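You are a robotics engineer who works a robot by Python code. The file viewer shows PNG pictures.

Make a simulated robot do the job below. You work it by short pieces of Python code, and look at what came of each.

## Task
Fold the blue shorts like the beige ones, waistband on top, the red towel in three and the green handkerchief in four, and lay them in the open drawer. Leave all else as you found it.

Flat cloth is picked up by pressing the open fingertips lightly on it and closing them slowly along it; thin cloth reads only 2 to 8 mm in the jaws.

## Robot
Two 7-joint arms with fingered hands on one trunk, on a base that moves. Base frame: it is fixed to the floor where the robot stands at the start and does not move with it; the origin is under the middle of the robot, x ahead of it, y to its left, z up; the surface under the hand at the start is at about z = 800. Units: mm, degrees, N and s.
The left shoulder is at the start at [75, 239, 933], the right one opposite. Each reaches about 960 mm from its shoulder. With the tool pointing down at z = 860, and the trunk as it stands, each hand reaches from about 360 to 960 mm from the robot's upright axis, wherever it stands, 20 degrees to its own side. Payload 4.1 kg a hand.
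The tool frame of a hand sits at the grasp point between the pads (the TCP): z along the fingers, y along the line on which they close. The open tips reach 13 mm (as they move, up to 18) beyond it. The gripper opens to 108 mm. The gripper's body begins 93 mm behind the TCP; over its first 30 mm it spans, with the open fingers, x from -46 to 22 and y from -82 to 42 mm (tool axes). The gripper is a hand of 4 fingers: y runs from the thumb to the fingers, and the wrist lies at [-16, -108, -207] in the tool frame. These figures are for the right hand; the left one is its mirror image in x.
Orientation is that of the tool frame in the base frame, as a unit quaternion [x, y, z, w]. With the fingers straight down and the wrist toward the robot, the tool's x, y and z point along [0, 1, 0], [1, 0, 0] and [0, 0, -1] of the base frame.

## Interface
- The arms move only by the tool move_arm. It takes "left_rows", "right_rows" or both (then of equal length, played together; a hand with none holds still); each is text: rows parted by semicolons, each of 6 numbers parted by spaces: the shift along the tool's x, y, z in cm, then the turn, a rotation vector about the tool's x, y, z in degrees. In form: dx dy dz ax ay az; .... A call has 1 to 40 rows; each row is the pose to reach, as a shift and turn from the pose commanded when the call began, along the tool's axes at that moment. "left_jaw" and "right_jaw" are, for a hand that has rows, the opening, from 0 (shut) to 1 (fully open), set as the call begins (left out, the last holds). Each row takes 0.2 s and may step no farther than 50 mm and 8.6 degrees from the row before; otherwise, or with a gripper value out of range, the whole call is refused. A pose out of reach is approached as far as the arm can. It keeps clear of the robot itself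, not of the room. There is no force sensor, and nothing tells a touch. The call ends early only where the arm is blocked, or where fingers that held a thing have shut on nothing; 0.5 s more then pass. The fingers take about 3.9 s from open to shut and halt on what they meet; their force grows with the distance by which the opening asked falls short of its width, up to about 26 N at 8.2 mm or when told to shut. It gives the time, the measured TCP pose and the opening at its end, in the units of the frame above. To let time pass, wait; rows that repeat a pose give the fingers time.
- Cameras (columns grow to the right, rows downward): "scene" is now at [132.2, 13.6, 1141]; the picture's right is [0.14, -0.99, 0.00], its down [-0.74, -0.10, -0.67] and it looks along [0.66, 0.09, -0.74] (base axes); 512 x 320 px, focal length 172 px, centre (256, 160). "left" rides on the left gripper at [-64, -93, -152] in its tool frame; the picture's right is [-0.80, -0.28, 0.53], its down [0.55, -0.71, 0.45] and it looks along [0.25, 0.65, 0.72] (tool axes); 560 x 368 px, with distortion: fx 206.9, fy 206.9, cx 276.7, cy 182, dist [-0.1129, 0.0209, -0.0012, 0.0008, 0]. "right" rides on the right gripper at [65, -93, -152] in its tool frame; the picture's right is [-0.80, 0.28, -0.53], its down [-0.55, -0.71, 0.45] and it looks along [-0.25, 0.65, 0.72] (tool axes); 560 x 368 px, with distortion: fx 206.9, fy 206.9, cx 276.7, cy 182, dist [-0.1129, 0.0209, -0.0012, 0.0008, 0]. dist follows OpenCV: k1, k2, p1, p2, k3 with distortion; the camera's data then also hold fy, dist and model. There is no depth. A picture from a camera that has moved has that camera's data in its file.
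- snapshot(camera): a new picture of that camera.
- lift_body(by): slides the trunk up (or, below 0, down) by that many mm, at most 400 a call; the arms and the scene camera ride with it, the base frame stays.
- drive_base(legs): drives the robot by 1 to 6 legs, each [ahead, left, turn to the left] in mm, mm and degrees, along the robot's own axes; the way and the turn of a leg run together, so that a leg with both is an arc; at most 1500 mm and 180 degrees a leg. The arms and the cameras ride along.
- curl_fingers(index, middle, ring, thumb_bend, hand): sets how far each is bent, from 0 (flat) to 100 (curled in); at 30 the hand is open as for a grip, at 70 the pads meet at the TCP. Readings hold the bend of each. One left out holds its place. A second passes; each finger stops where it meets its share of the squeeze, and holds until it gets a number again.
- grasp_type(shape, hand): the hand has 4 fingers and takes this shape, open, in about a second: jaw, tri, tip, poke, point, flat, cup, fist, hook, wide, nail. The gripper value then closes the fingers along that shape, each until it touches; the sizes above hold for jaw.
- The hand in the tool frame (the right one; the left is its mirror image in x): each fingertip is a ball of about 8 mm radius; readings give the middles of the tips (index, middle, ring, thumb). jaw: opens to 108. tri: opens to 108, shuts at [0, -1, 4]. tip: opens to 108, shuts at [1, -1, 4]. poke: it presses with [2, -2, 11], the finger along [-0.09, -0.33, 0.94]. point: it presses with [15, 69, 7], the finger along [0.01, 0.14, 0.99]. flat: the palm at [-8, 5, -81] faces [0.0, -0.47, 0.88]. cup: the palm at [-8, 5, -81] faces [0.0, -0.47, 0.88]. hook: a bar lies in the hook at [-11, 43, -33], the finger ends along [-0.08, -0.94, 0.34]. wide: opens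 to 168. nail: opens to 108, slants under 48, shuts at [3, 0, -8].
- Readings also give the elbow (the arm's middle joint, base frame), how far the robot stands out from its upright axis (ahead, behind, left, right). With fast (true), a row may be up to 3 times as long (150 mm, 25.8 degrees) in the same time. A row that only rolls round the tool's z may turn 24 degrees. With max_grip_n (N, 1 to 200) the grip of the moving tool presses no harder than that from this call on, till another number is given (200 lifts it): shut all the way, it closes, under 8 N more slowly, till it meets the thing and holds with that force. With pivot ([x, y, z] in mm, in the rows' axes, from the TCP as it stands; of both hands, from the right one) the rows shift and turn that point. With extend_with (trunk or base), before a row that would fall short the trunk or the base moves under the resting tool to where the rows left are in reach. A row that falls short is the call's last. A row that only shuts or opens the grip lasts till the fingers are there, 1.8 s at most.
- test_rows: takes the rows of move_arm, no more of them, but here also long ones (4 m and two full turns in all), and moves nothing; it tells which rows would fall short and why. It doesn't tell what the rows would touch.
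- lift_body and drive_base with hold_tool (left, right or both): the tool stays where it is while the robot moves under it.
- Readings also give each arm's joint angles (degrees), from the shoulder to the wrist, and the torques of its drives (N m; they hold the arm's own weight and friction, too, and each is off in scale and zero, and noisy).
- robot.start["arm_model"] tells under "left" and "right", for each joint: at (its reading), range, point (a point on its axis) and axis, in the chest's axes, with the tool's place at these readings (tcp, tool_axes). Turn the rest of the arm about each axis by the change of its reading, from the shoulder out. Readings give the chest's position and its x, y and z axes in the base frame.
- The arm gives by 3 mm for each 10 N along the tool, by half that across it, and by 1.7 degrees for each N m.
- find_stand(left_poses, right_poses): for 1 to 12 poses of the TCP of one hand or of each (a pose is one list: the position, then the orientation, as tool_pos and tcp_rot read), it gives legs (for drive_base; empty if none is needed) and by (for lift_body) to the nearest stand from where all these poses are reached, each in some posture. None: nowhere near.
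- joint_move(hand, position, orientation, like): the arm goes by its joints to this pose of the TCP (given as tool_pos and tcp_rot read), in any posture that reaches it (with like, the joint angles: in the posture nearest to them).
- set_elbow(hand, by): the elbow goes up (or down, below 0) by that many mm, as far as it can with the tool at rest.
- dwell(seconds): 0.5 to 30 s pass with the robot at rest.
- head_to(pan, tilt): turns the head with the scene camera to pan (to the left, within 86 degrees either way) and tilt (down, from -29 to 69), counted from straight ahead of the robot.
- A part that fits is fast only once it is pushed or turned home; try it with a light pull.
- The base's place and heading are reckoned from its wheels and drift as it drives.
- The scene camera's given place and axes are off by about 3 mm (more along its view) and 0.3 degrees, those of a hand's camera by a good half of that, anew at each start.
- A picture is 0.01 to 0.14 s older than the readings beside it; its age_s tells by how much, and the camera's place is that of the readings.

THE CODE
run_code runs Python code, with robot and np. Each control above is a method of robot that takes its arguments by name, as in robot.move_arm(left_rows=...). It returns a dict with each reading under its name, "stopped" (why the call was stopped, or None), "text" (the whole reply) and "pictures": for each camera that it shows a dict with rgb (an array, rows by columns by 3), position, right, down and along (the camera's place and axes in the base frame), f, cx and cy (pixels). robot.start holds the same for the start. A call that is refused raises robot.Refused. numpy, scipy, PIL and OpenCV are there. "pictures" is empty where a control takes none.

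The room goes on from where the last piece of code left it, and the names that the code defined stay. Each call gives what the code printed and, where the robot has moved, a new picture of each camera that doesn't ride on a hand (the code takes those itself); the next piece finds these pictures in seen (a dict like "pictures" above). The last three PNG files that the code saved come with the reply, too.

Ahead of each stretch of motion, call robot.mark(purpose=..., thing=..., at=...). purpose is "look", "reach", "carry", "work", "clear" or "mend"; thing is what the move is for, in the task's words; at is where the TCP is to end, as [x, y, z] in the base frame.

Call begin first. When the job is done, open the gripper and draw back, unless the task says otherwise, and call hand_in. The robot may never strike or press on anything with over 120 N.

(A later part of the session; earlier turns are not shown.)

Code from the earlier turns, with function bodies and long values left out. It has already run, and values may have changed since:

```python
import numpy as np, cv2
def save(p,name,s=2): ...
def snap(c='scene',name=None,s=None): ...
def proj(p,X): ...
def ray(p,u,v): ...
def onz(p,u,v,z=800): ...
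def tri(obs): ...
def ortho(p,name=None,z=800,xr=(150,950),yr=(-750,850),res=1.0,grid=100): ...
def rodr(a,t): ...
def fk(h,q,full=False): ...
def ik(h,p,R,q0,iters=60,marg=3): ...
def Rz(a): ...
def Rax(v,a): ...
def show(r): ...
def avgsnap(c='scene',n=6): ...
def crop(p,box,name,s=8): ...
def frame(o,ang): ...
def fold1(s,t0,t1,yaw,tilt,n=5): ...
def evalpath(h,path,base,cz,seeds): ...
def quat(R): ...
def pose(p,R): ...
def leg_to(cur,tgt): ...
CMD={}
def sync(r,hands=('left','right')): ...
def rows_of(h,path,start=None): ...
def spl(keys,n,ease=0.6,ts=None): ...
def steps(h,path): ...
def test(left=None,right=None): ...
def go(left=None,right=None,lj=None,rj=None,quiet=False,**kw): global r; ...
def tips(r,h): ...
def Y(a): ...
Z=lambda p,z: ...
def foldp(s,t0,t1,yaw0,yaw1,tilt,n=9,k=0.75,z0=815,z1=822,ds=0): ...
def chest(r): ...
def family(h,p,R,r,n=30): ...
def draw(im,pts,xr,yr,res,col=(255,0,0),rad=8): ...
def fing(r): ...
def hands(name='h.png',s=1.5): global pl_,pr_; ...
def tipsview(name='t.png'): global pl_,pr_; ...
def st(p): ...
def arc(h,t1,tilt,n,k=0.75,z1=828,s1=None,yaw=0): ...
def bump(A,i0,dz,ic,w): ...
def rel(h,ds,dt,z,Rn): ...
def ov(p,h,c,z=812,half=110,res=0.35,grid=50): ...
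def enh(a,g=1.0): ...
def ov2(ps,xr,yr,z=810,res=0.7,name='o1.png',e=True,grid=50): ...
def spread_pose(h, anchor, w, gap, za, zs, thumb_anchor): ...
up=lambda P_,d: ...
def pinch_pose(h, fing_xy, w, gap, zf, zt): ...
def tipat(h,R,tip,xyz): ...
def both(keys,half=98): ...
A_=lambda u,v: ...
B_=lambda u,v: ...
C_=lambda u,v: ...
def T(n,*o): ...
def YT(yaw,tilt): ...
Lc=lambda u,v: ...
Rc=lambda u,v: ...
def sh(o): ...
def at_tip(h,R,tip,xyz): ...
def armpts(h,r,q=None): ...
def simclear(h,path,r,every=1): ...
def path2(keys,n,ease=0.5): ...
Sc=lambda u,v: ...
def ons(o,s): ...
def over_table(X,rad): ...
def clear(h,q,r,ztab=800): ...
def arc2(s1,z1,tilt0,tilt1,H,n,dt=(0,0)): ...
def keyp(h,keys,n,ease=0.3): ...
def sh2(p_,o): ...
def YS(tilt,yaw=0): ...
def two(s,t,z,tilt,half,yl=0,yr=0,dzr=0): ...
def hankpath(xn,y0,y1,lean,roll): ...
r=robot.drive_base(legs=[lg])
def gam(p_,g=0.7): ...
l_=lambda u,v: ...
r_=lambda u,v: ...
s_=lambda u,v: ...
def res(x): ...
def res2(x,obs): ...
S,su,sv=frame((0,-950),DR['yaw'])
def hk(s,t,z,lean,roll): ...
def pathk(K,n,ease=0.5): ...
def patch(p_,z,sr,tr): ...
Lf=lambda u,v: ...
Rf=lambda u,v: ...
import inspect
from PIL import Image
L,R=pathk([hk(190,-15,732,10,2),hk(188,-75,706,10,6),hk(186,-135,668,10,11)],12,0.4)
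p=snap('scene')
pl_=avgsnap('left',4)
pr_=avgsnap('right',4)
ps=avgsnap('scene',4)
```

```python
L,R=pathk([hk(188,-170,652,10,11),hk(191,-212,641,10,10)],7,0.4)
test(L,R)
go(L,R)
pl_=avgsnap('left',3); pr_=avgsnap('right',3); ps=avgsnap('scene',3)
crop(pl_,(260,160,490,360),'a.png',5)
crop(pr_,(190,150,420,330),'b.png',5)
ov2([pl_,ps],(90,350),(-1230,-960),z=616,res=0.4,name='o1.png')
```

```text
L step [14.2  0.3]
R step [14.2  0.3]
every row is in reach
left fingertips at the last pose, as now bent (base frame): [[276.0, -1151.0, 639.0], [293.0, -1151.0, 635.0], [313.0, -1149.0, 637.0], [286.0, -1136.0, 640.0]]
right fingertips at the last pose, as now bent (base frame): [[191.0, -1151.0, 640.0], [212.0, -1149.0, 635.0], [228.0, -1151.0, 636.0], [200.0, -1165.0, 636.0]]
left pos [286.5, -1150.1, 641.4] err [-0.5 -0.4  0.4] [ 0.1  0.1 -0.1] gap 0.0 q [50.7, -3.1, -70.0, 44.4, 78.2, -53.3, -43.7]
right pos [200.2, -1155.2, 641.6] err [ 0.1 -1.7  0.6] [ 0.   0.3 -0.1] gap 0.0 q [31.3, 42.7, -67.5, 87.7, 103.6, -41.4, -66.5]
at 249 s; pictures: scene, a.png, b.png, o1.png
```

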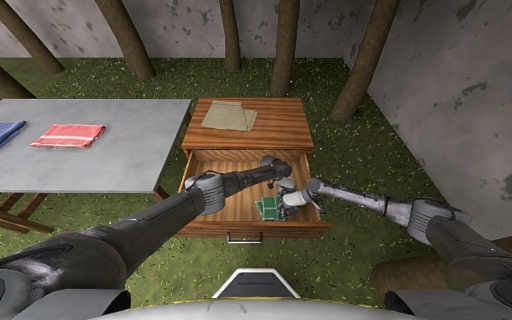

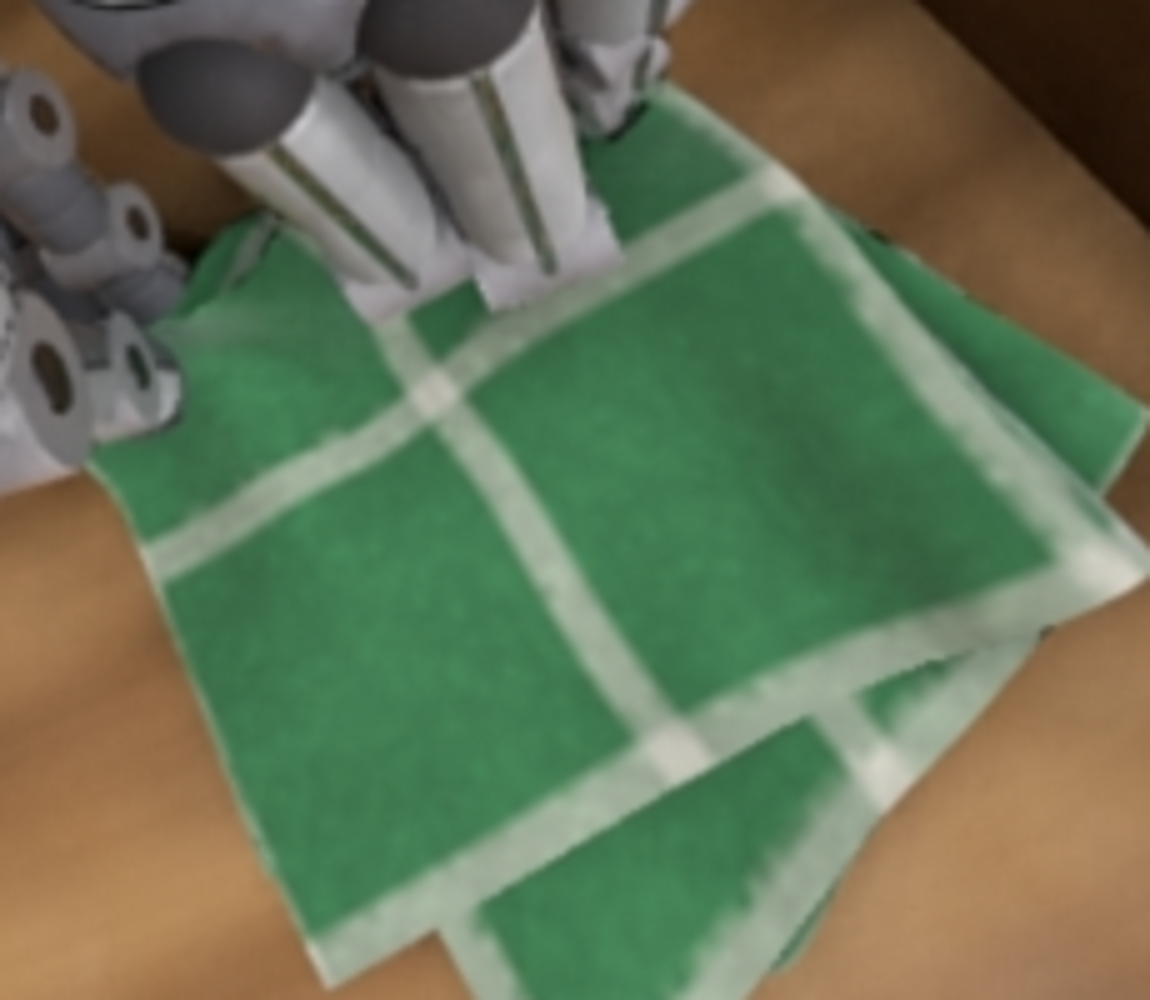

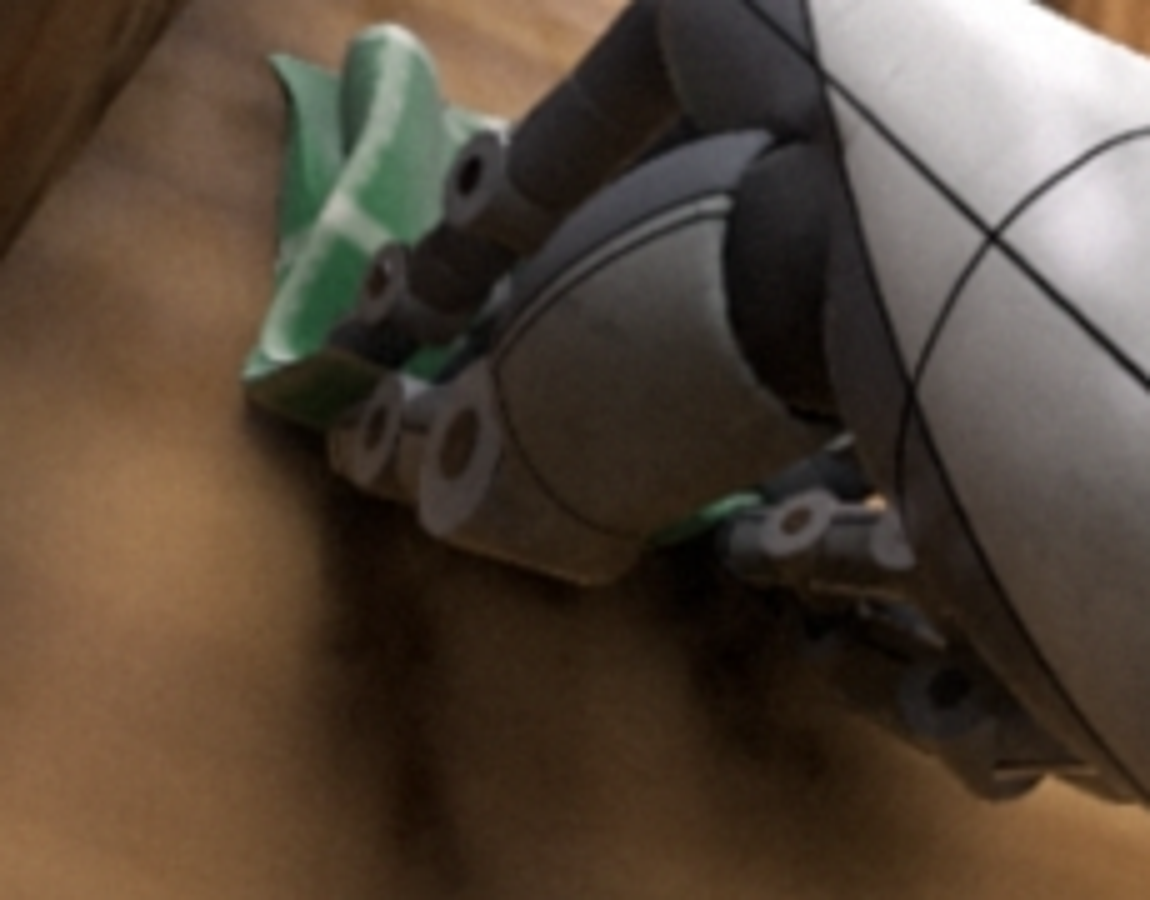

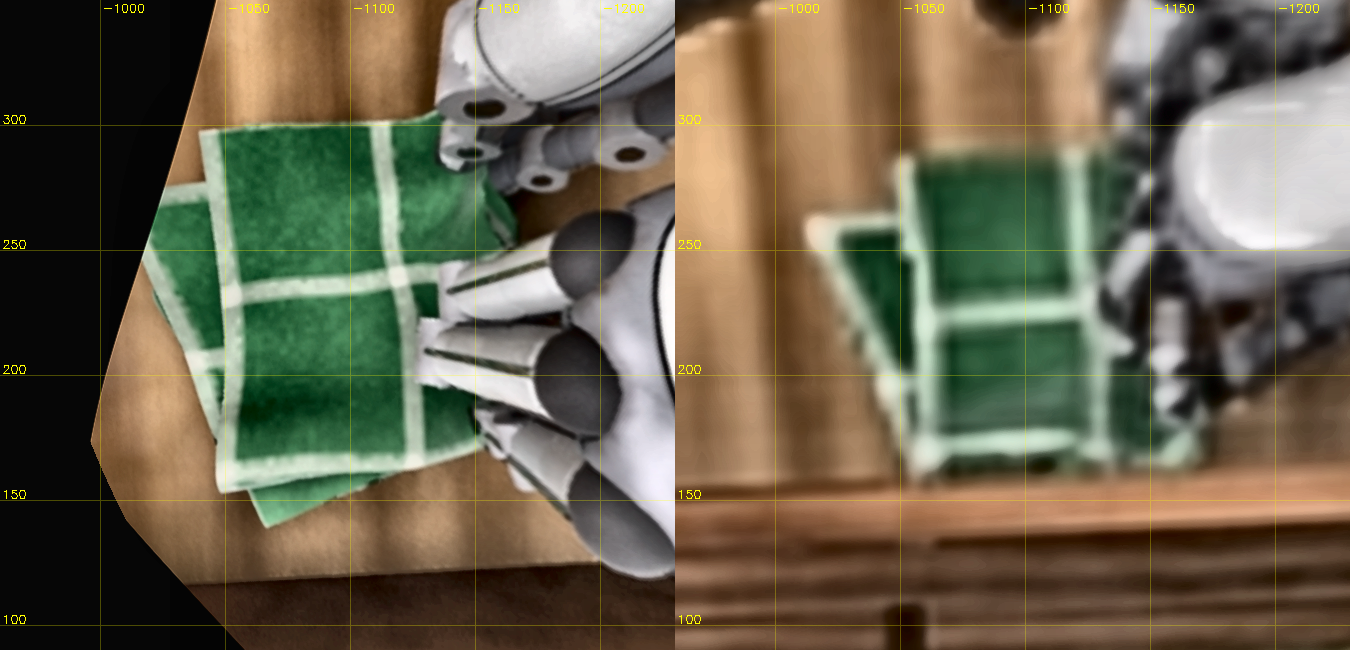

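```python
pA=pl_
Rs=Rax(sv,-4)@Rax(su,8)@YT(2.5-90,1)
idx=np.array([-9,8+0.22*53,4.])
tgt=np.array([289,-1058,0.])
P=tgt-Rs@idx; P[2]=648
p0,R0_=CMD['left']
keys=[(p0,R0_),(p0+np.array([0,-6,2]),R0_),(p0+np.array([2,-4,24]),R0_),((p0+P)/2+np.array([0,0,26]),Rax(sv,3)@Rax(su,9)@YT(2.5-90,1)),(P,Rs)]
L=spl(keys,13,0.2,[0,4.5,7,10,13])
t=test(L,None)
robot.mark(purpose='mend',thing='green handkerchief',at=[float(v) for v in P])
go(L,None,lj=0.22)
pl_=avgsnap('left',4); pr_=avgsnap('right',3); ps=avgsnap('scene',3)
crop(pl_,(200,100,480,340),'a.png',4)
ov2([pA,pl_,ps],(110,340),(-1200,-980),z=616,res=0.42,name='o1.png')
print(tips(r,'left'))
```

```text
L step [26.9  2.6]
every row is in reach
left fingertips at the last pose, as now bent (base frame): [[287.0, -1040.0, 644.0], [304.0, -1040.0, 644.0], [323.0, -1038.0, 650.0], [296.0, -1026.0, 646.0]]
left pos [296.5, -1038.3, 649.1] err [-0.2  0.3  1.1] [-0.3  0.2  0.1] gap 23.4 q [45.2, 20.9, -79.3, 77.4, 61.7, -40.5, -28.1]
[[  289.50635327 -1056.11246834   642.99304681]
 [  307.96339618 -1056.56892534   643.36616056]
 [  323.67013669 -1056.74101812   648.64997423]
 [  296.87032075 -1016.90768892   648.26820122]]
at 253 s; pictures: scene, a.png, o1.png
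```

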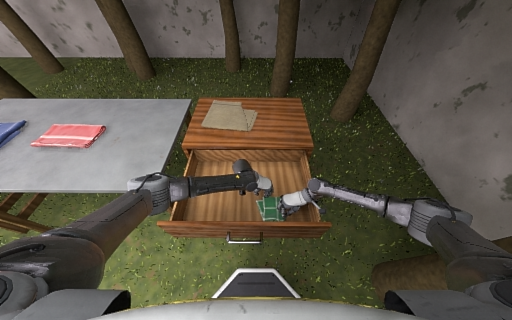

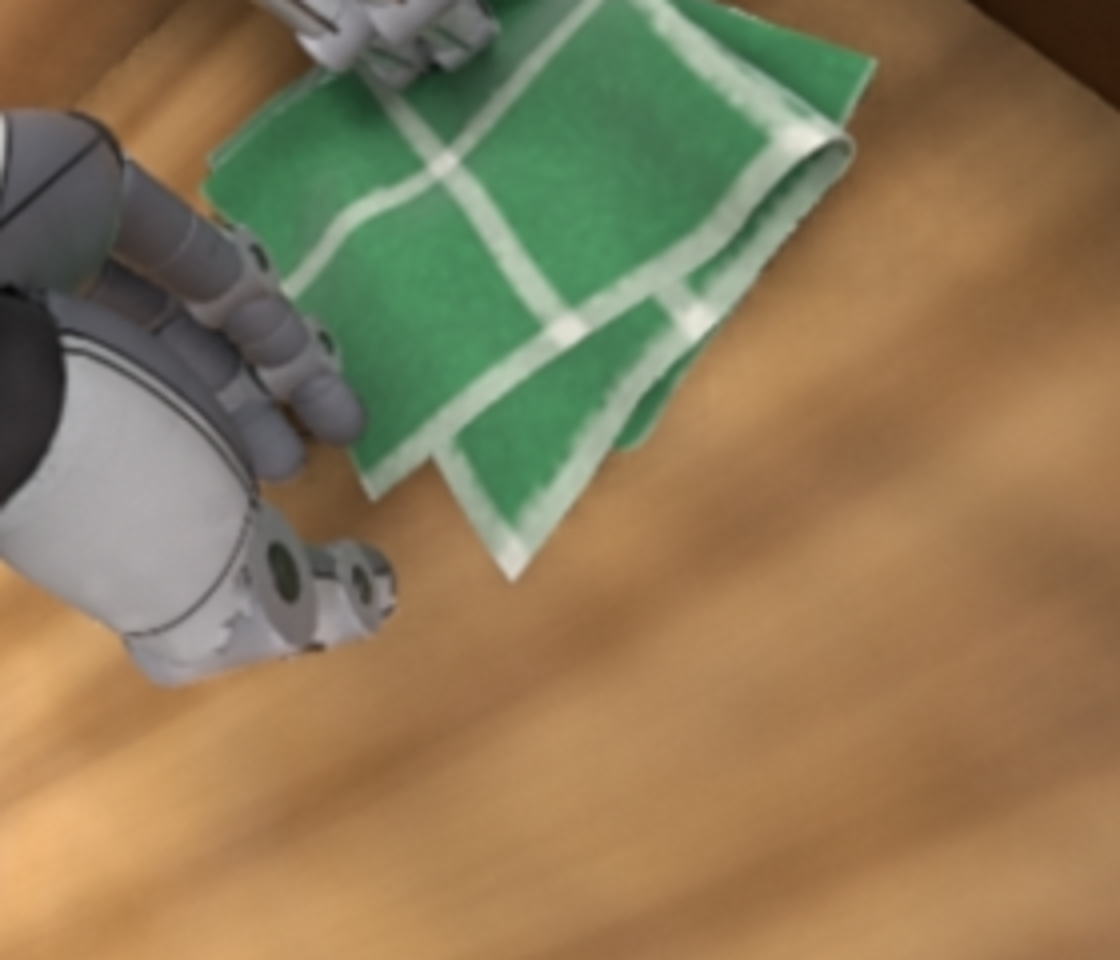

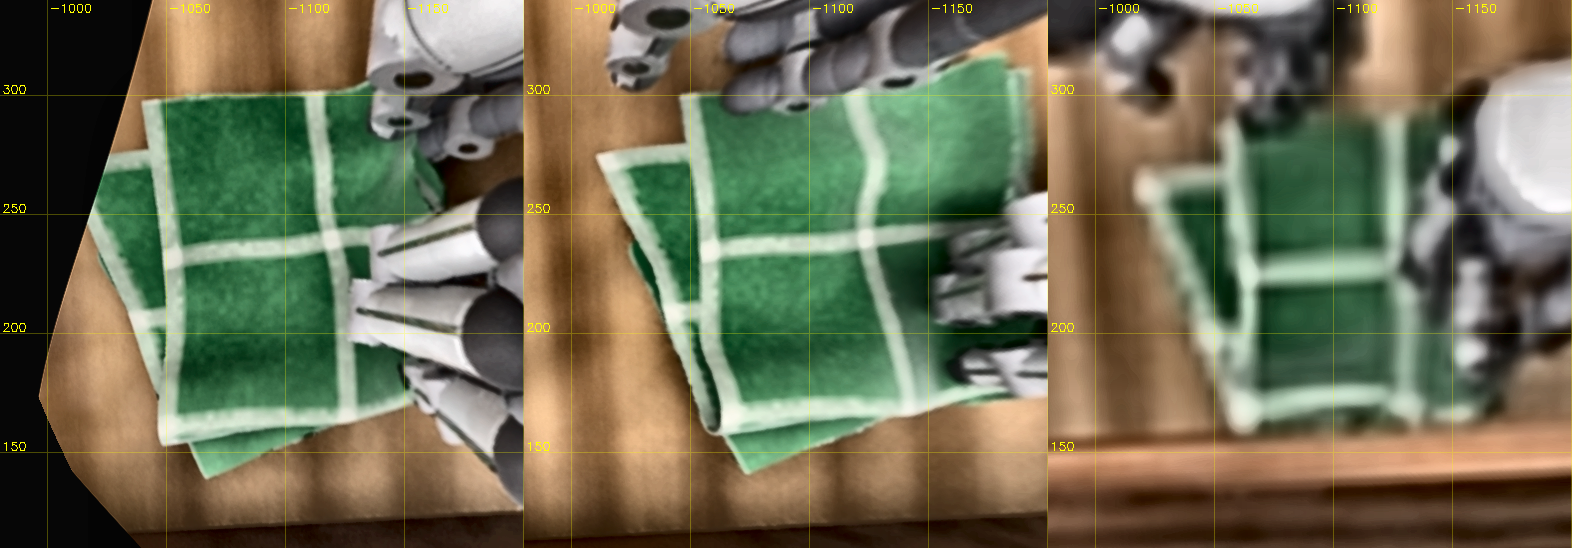

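```python
pB=avgsnap('left',8); prB=avgsnap('right',8)
def ncc(a,b):
    a=a.astype(float).mean(2); b=b.astype(float).mean(2)
    a=cv2.GaussianBlur(a,(0,0),1)-cv2.GaussianBlur(a,(0,0),8); b=cv2.GaussianBlur(b,(0,0),1)-cv2.GaussianBlur(b,(0,0),8)
    return (a*b).sum()/np.sqrt((a*a).sum()*(b*b).sum())
for nm,xr,yr in [('floor near',(126,140),(-1180,-1080)),('floor left',(130,200),(-1035,-1008)),('lower tri',(200,280),(-1042,-1026)),('upper corner',(275,312),(-1062,-1036)),('near corner',(132,152),(-1100,-1055)),('cross',(222,250),(-1125,-1100)),('cross0',(220,245),(-1066,-1046))]:
    zs=np.arange(600,645,1.); c=[ncc(ortho(pA,None,z=z,xr=xr,yr=yr,res=0.7,grid=0),ortho(pB,None,z=z,xr=xr,yr=yr,res=0.7,grid=0)) for z in zs]
    print(nm,zs[np.argmax(c)],round(max(c),2))
print(pA['position'],pB['position'])
crop(pB,(290,110,430,255),'a.png',8)
crop(prB,(210,140,400,290),'b.png',6)
```

```text
floor near 616.0 0.94
floor left 621.0 0.34
lower tri 626.0 0.57
upper corner 625.0 0.61
near corner 626.0 0.77
cross 623.0 0.93
cross0 625.0 0.95
[  249.5 -1083.7   815. ] [ 218.5 -967.5  806.5]
at 253 s; pictures: a.png, b.png
```

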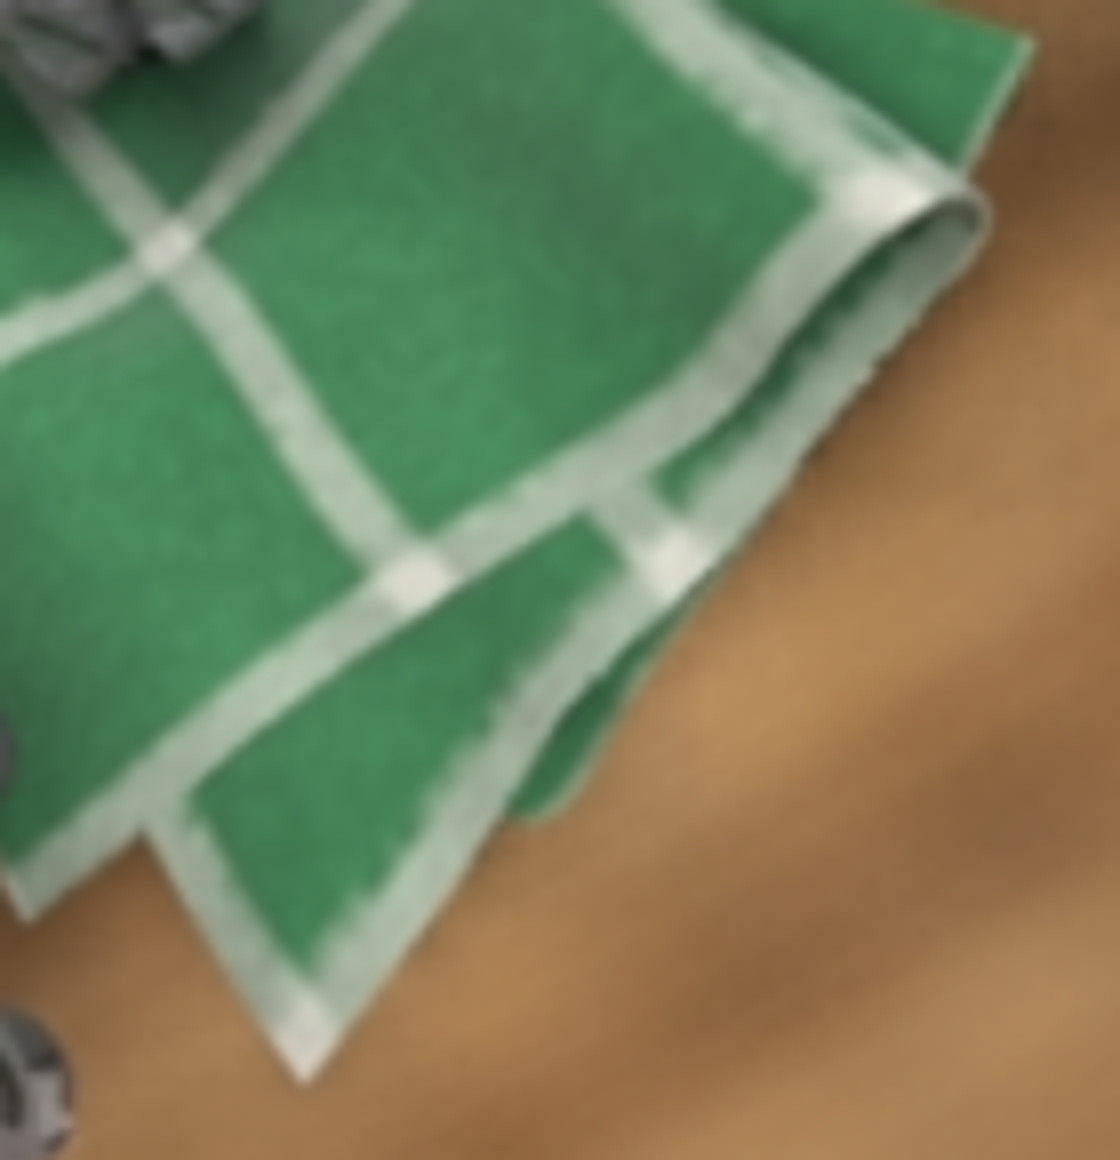

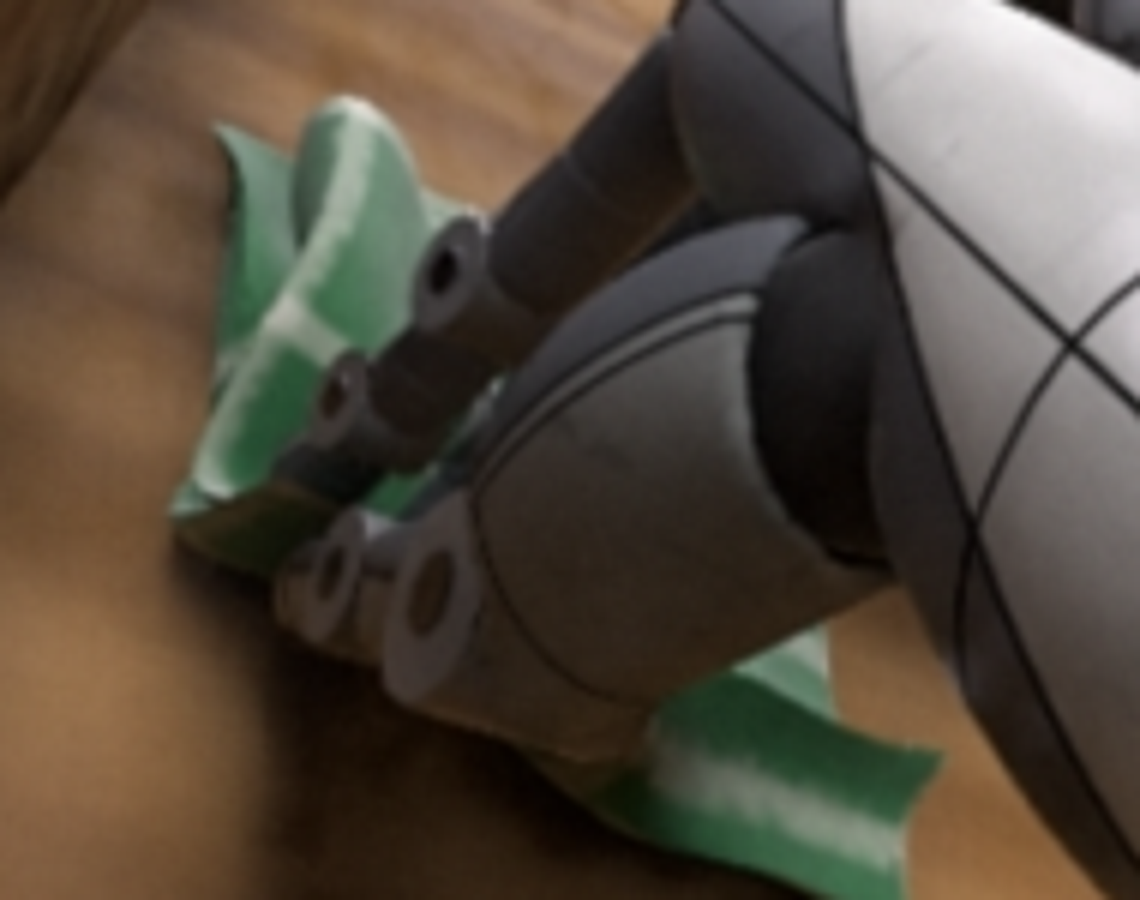

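```python
ov2([pA,pB],(220,330),(-1130,-990),z=622,res=0.25,name='o1.png',grid=10)
fing(r,'left') if len(inspect.signature(fing).parameters)>1 else fing(r)
```

```text
left [[-8.2, 18.0, 3.5], [10.2, 19.4, 4.2], [26.2, 19.8, -0.1], [1.3, -21.1, 3.4]] [61.0, 61.0, 61.0, 62.0] [635.  635.4 640.6 640.3] [24.02, 1.06, 8.09, 8.1, -0.56, 0.76, -0.07]
right [[9.6, 2.8, 4.0], [-13.0, 4.1, 5.6], [-28.7, 1.6, 0.9], [0.1, -12.2, 3.0]] [70.0, 71.0, 71.0, 68.0] [632.  626.6 627.9 628.4] [14.57, 6.68, 4.09, 4.86, 0.49, 0.17, -0.03]
at 253 s; pictures: o1.png
```

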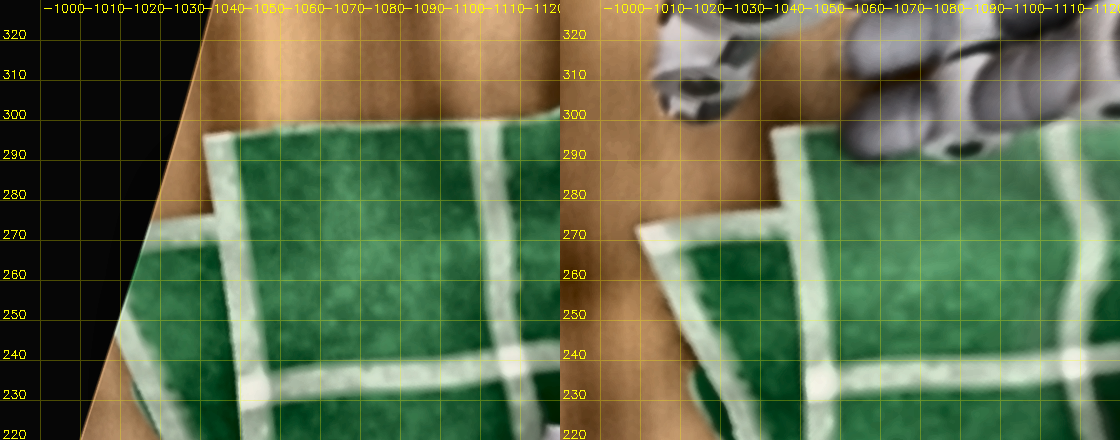

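```python
P=CMD['left'][0].copy(); P1=P+np.array([0.5,-1,-17.0])
L=spl([CMD['left'],(P1,Rs)],4,0.6)
go(L,None); fing(r)
pl_=avgsnap('left',3); crop(pl_,(240,150,380,270),'a.png',7)
```

```text
left pos [297.0, -1039.8, 632.6] err [-0.2 -0.2  1.6] [-0.3  0.2  0. ] gap 22.7 q [44.8, 19.1, -79.7, 73.6, 63.2, -39.0, -30.8]
left [[-7.6, 19.6, 4.4], [10.2, 19.4, 4.2], [26.2, 19.8, -0.1], [1.3, -21.1, 3.4]] [62.0, 61.0, 61.0, 62.0] [617.5 618.9 624.1 623.8] [23.06, 1.36, 7.1, 6.47, -0.62, 0.76, -0.16]
right [[9.6, 2.8, 4.0], [-13.0, 4.1, 5.6], [-28.7, 1.6, 0.9], [0.1, -12.2, 3.0]] [70.0, 71.0, 71.0, 68.0] [632.  626.6 627.9 628.4] [14.51, 6.43, 4.48, 4.72, 0.56, 0.1, -0.04]
at 255 s; pictures: scene, a.png
```

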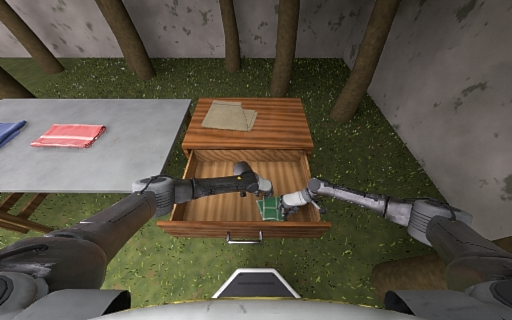

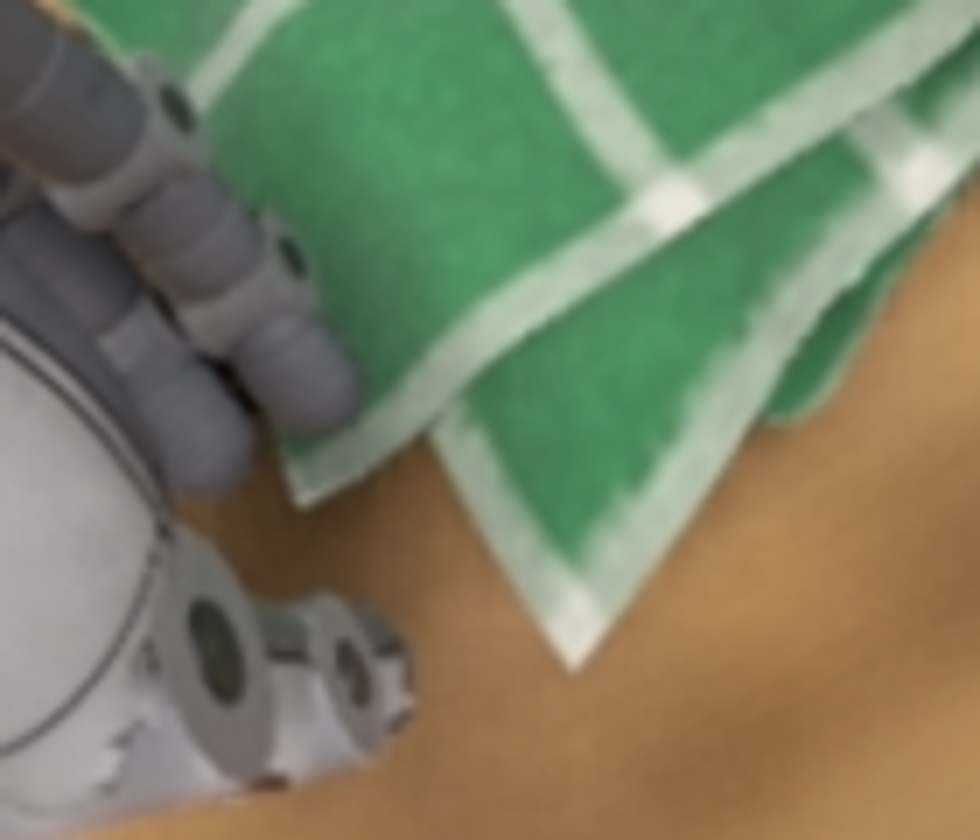

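```python
P=CMD['left'][0].copy()
keys=[CMD['left'],(P+np.array([0,0,-3.]),Rs),(P+np.array([-2,16,-3.]),Rs),(P+np.array([-11,35,-2.5]),Rs)]
L=spl(keys,9,0.2,[0,2,5.5,9])
go(L,None); fing(r)
pl_=avgsnap('left',4); crop(pl_,(220,90,450,290),'a.png',5)
ps=avgsnap('scene',3)
ov2([pB,pl_,ps],(110,340),(-1200,-980),z=622,res=0.42,name='o1.png')
```

```text
left pos [286.6, -1007.2, 632.6] err [ 0.4 -2.6  4.1] [-0.8  0.2 -0. ] gap 23.0 q [43.6, 24.0, -80.4, 78.2, 63.4, -37.6, -31.0]
left [[-9.0, 19.9, 4.8], [10.2, 19.4, 4.2], [26.2, 19.8, -0.1], [1.3, -21.1, 3.4]] [61.0, 61.0, 61.0, 62.0] [617.1 619.  624.3 623.6] [17.84, 7.07, 4.13, 2.28, -0.73, -1.53, -0.25]
right [[9.7, 1.1, 3.9], [-13.0, 4.1, 5.6], [-27.4, 3.0, 0.6], [0.1, -12.2, 3.0]] [70.0, 71.0, 71.0, 68.0] [632.  626.8 628.9 628.6] [13.69, 8.08, 4.0, 4.31, 0.38, -0.23, -0.07]
at 257 s; pictures: scene, a.png, o1.png
```

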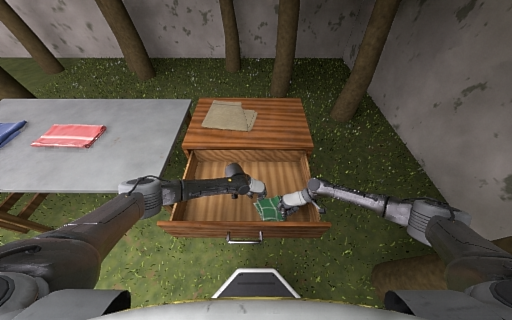

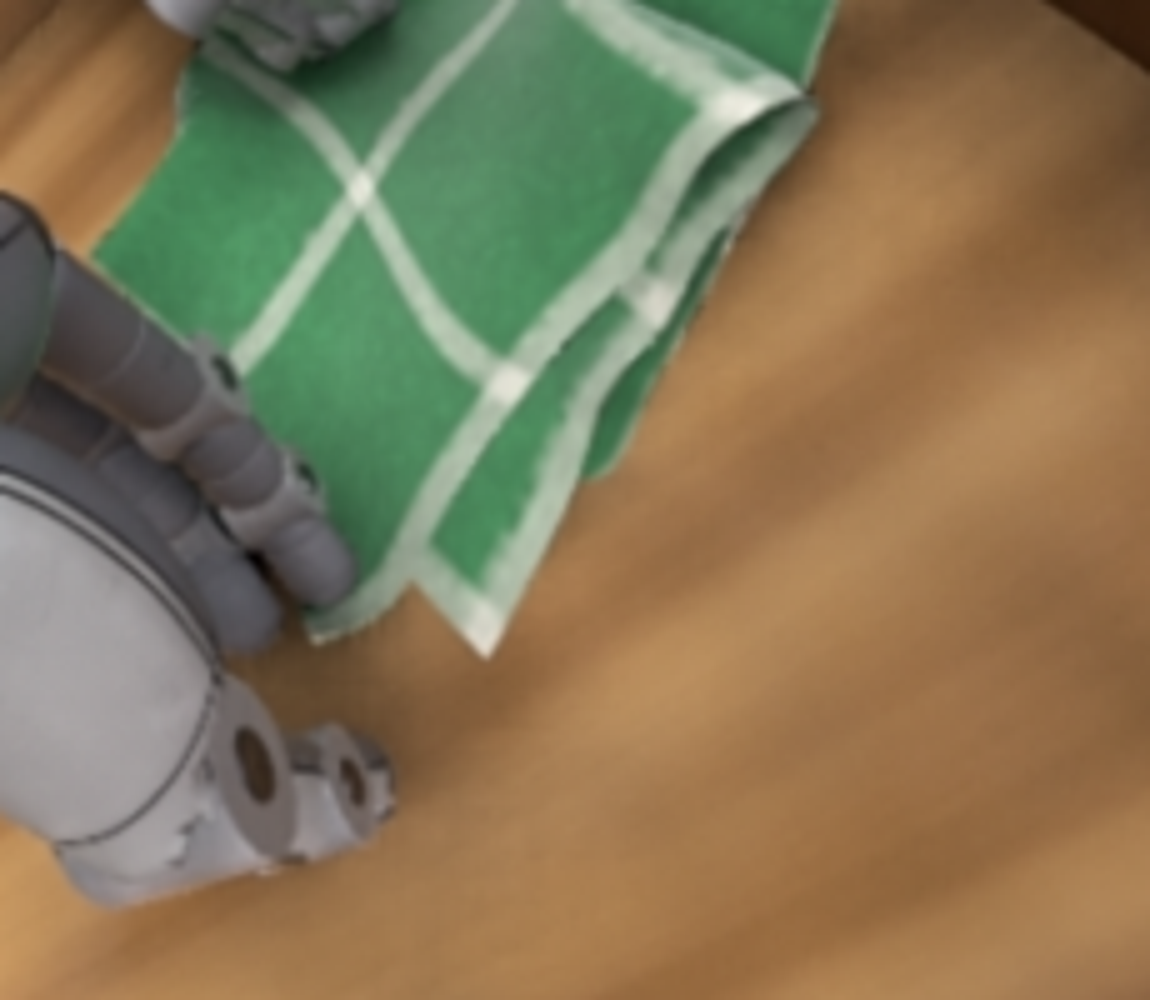

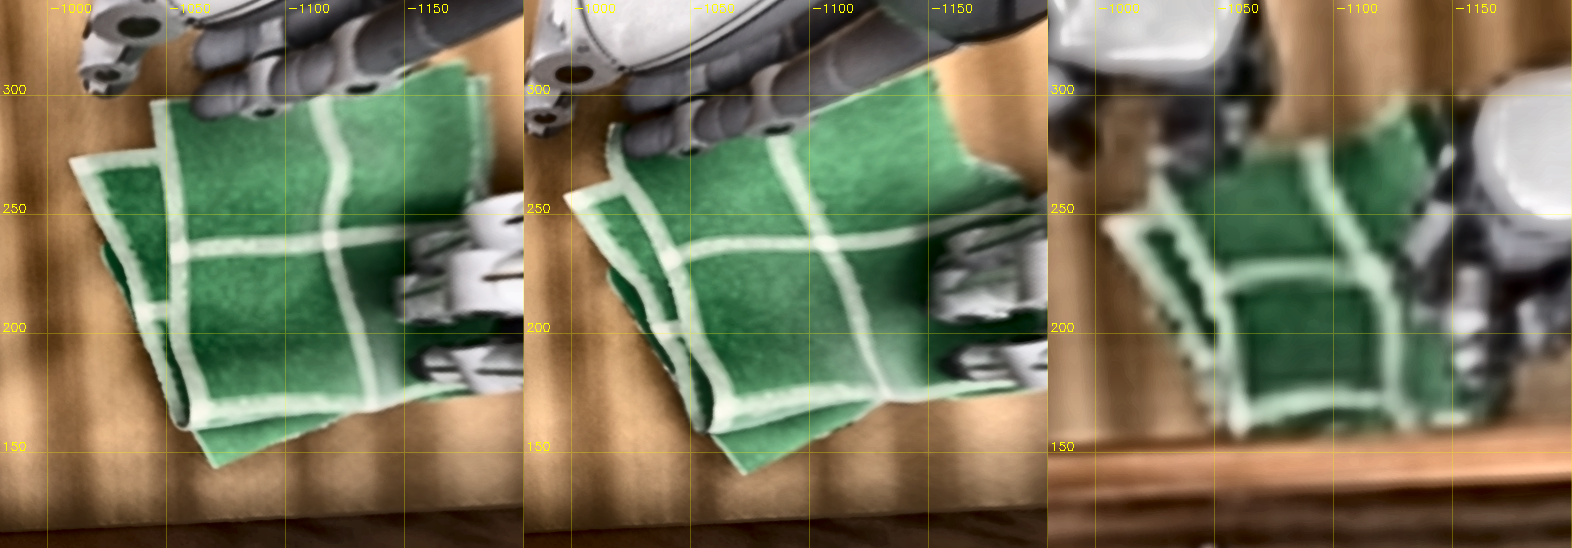

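```python
pr0,Rr0=CMD['right']; pl0,Rl0=CMD['left']
Rr1=Rax(sv,10)@Rax(su,4)@YT(2.5+90,1)
kr=[(pr0,Rr0),(pr0-24*sv+np.array([0,0,-1]),Rr1),(pr0-36*sv+np.array([0,0,8]),Rr1),(pr0-36*sv+8*su+np.array([0,0,85]),Rax(sv,6)@YT(2.5+78,1))]
kl=[(pl0,Rl0),(pl0+np.array([0,0,1.]),Rl0),(pl0+np.array([0,0,14.]),Rl0),(pl0+np.array([-15,25,100.]),YT(2.5-72,1))]
R=spl(kr,13,0.1,[0,5.5,8,13]); L=spl(kl,13,0.1,[0,6,8,13])
test(L,R)
robot.mark(purpose='clear',thing='green handkerchief',at=[float(v) for v in kr[-1][0]])
go(L,R,rj=0.27)
pl_=avgsnap('left',4); pr_=avgsnap('right',4); ps=avgsnap('scene',3)
ov2([pl_,pr_,ps],(110,340),(-1220,-980),z=622,res=0.45,name='o1.png')
hands('h.png')
```

```text
L step [23.3  4.1]
R step [20.5  2.7]
every row is in reach
left fingertips at the last pose, as now bent (base frame): [[270.0, -1002.0, 724.0], [287.0, -995.0, 725.0], [303.0, -989.0, 729.0], [265.0, -960.0, 725.0]]
right fingertips at the last pose, as now bent (base frame): [[201.0, -1186.0, 723.0], [223.0, -1188.0, 720.0], [238.0, -1191.0, 723.0], [208.0, -1201.0, 723.0]]
left pos [270.4, -979.6, 728.8] err [-0.8  0.   0.3] [0.2 0.1 0.1] gap 23.7 q [35.9, 36.2, -69.1, 101.4, 48.8, -42.7, -4.4]
right pos [209.2, -1189.9, 725.9] err [-0.4 -0.8 -0.1] [-0.  -0.   0.1] gap 29.4 q [33.9, 55.7, -72.8, 111.4, 69.5, -36.1, -21.5]
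at 261 s; pictures: scene, o1.png, h.png
```

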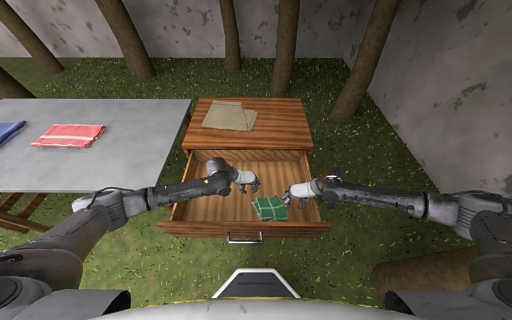

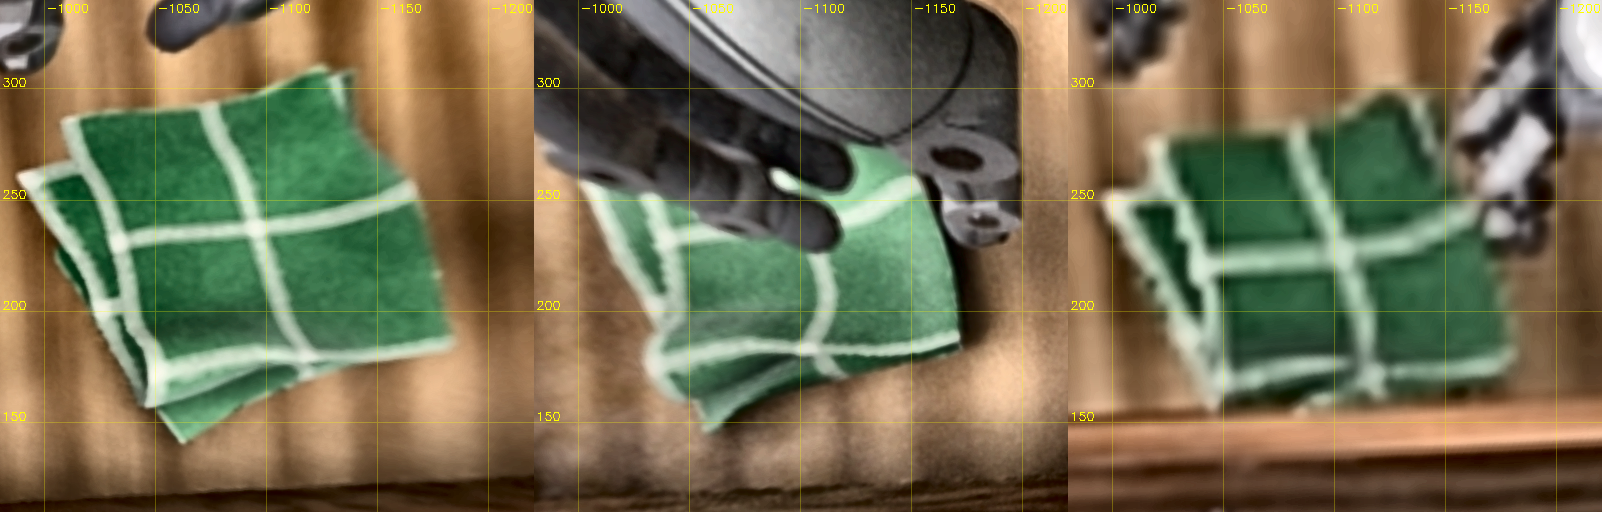

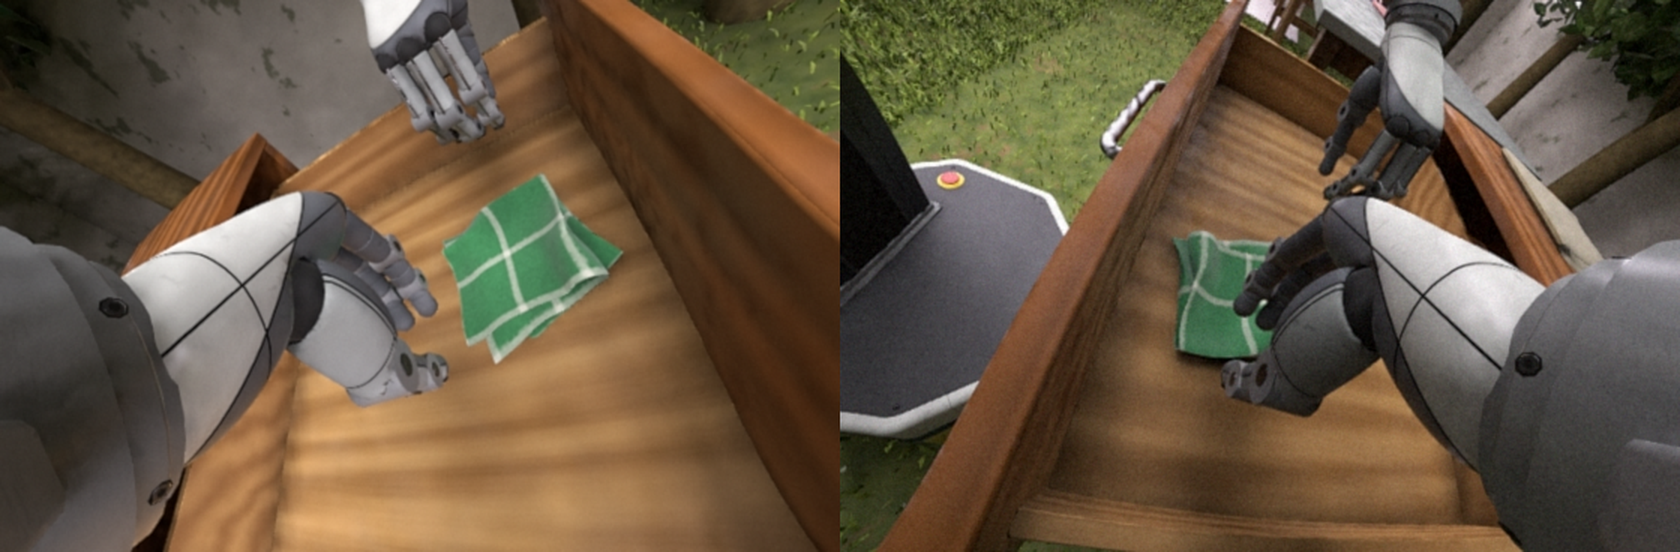

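```python
print({k:r[k] for k in r if k not in('pictures','text')})
B=np.array([-256.0,-1045.5]); 
Fb,bu,bv=frame(B,2.9)
kl=[CMD['left'],(Fb(500,105,815),YT(-35,1)),(Fb(480,180,890),YT(3,1))]
kr=[CMD['right'],(Fb(475,-110,815),YT(42,1)),(Fb(480,-16,890),YT(3,1))]
L=spl(kl,14,0.4); R=spl(kr,14,0.4)
t=test(L,R)
```

```text
{'stopped': None, 'clock': 260.8, 'left_tool_pos': [270.4, -979.6, 728.8], 'left_tcp_rot': [0.984, 0.179, 0.001, 0.007], 'left_finger_gap': 23.7, 'left_shape': 'jaw', 'left_bend': [62.0, 61.0, 61.0, 62.0], 'left_fingertips': [[-8.8, 18.6, 3.7], [10.2, 19.4, 4.2], [26.2, 19.8, -0.1], [1.3, -21.1, 3.4]], 'left_joint angles': [35.9, 36.2, -69.1, 101.4, 48.8, -42.7, -4.4], 'left_joint torques': [20.87, 4.54, 8.65, 9.45, -0.73, 1.18, -0.04], 'left_elbow': [33.0, -611.0, 1015.0], 'right_tool_pos': [209.2, -1189.9, 725.9], 'right_tcp_rot': [0.082, 0.995, 0.002, -0.051], 'right_finger_gap': 29.4, 'right_shape': 'jaw', 'right_bend': [59.0, 59.0, 59.0, 59.0], 'right_fingertips': [[8.7, 21.3, 4.0], [-10.1, 22.4, 4.2], [-28.1, 23.4, -0.1], [-1.0, -22.8, 3.0]], 'right_joint angles': [33.9, 55.7, -72.8, 111.4, 69.5, -36.1, -21.5], 'right_joint torques': [13.44, 8.13, 5.28, 5.24, -0.15, 0.68, -0.11], 'right_elbow': [40.0, -1549.0, 1084.0], "left joints allow a turn about the tool's z of": [200.0, -110.0], "right joints allow a turn about the tool's z of": [160.0, -230.0], 'trunk travel left (down, up)': [-771.0, 169.0], 'robot x, y, heading': [-256.0, -1045.5, 2.9], 'stands out': [580.0, 290.0, 490.0, 590.0], 'chest position': [-249.6, -1044.2, 1263.9], 'chest axes': [[0.9986, 0.0519, -0.0036], [-0.0519, 0.9987, 0.0006], [0.0036, -0.0004, 1.0]], 'head pan, tilt': [-0.1, 51.9]}
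L step [19.4  6.3]
R step [19.6  6.8]
every row is in reach
left fingertips at the last pose, as now bent (base frame): [[234.0, -850.0, 887.0], [234.0, -831.0, 887.0], [233.0, -814.0, 891.0], [193.0, -842.0, 886.0]]
right fingertips at the last pose, as now bent (base frame): [[246.0, -1027.0, 887.0], [247.0, -1046.0, 887.0], [249.0, -1064.0, 891.0], [201.0, -1040.0, 887.0]]
at 261 s; pictures: scene
```

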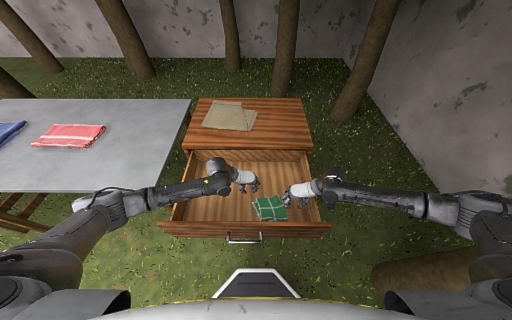

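```python
robot.mark(purpose='reach',thing='red towel',at=[455,130,811])
go(L,R,lj=0.47,rj=0.47)
cur=r['robot x, y, heading']
w1=(-205,-560,3.0); w2=(-60,-60,3.0)
r=robot.drive_base(legs=[leg_to(cur,w1),leg_to(w1,w2)]); sync(r); print(r['stopped'],r['robot x, y, heading'],r['left_tool_pos'],r['right_tool_pos'],r['left_joint angles'],r['right_joint angles'])
pl_=avgsnap('left',4); pr_=avgsnap('right',4); ps=avgsnap('scene',3)
ov2([pl_,pr_,ps],(380,660),(-170,230),z=812,res=0.75,name='o1.png')
hands('h.png')
```

```text
left pos [214.2, -841.8, 890.8] err [-0.1 -0.4  0.8] [-0.2 -0.1 -0.2] gap 49.6 q [12.9, 35.7, -44.8, 136.4, 2.6, -94.9, 58.0]
right pos [224.0, -1037.6, 890.5] err [-0.2 -0.4  0.5] [-0.1  0.1  0.3] gap 48.6 q [23.0, 14.7, -57.9, 124.4, -7.7, -106.0, 62.8]
None [-62.0, -36.3, 2.6] [409.5, 160.0, 890.0] [418.2, -35.9, 890.4] [12.9, 35.7, -44.8, 136.3, 2.6, -94.8, 58.0] [23.0, 14.6, -57.9, 124.3, -7.7, -106.0, 62.8]
at 271 s; pictures: scene, o1.png, h.png
```

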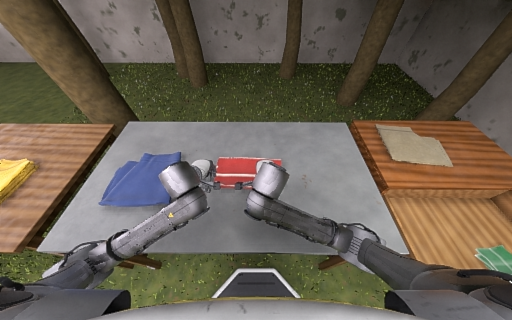

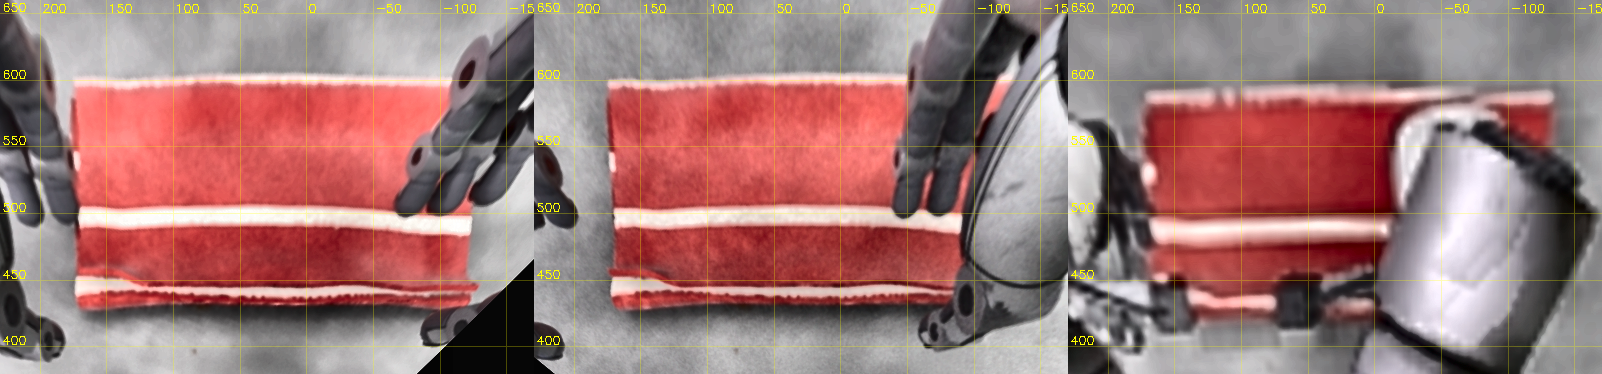

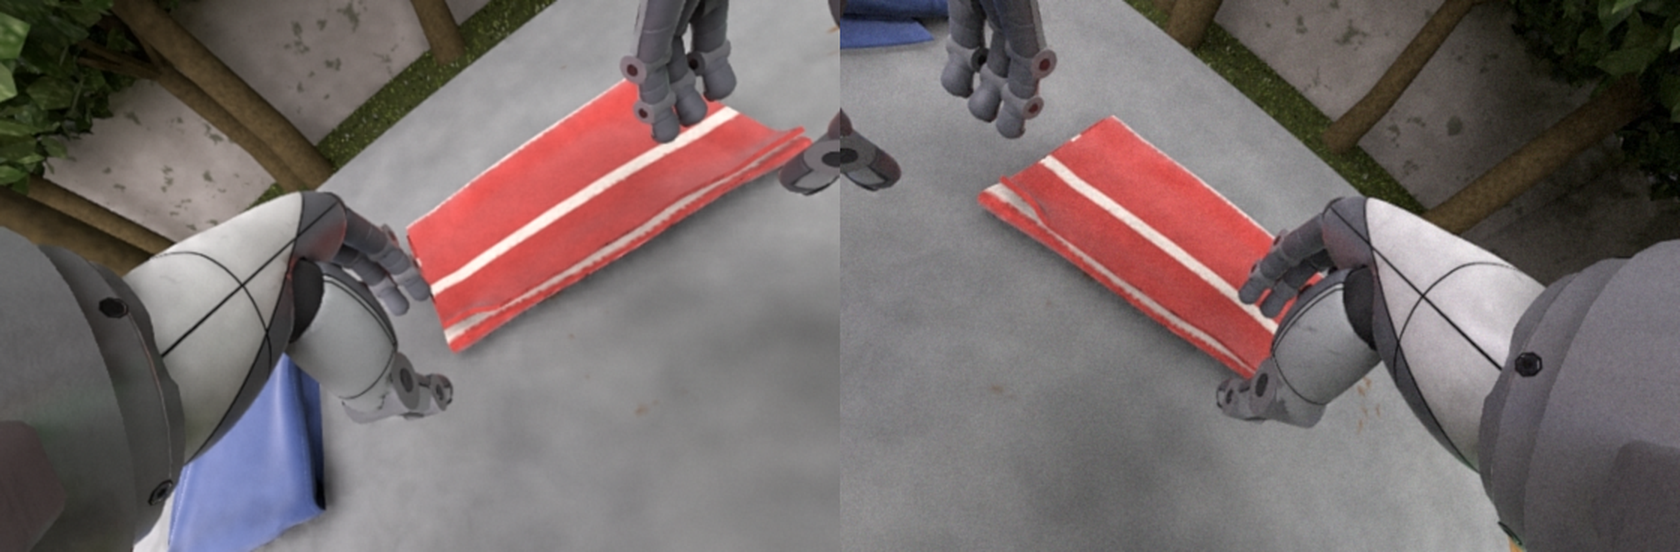

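```python
pl_=avgsnap('left',8); pr_=avgsnap('right',8)
crop(pl_,(260,50,560,250),'a.png',5)
crop(pr_,(70,60,310,265),'b.png',5)
ov2([pl_],(410,520),(-140,190),z=812,res=0.22,name='o1.png',grid=20)
```

```text
at 271 s; pictures: a.png, b.png, o1.png
```

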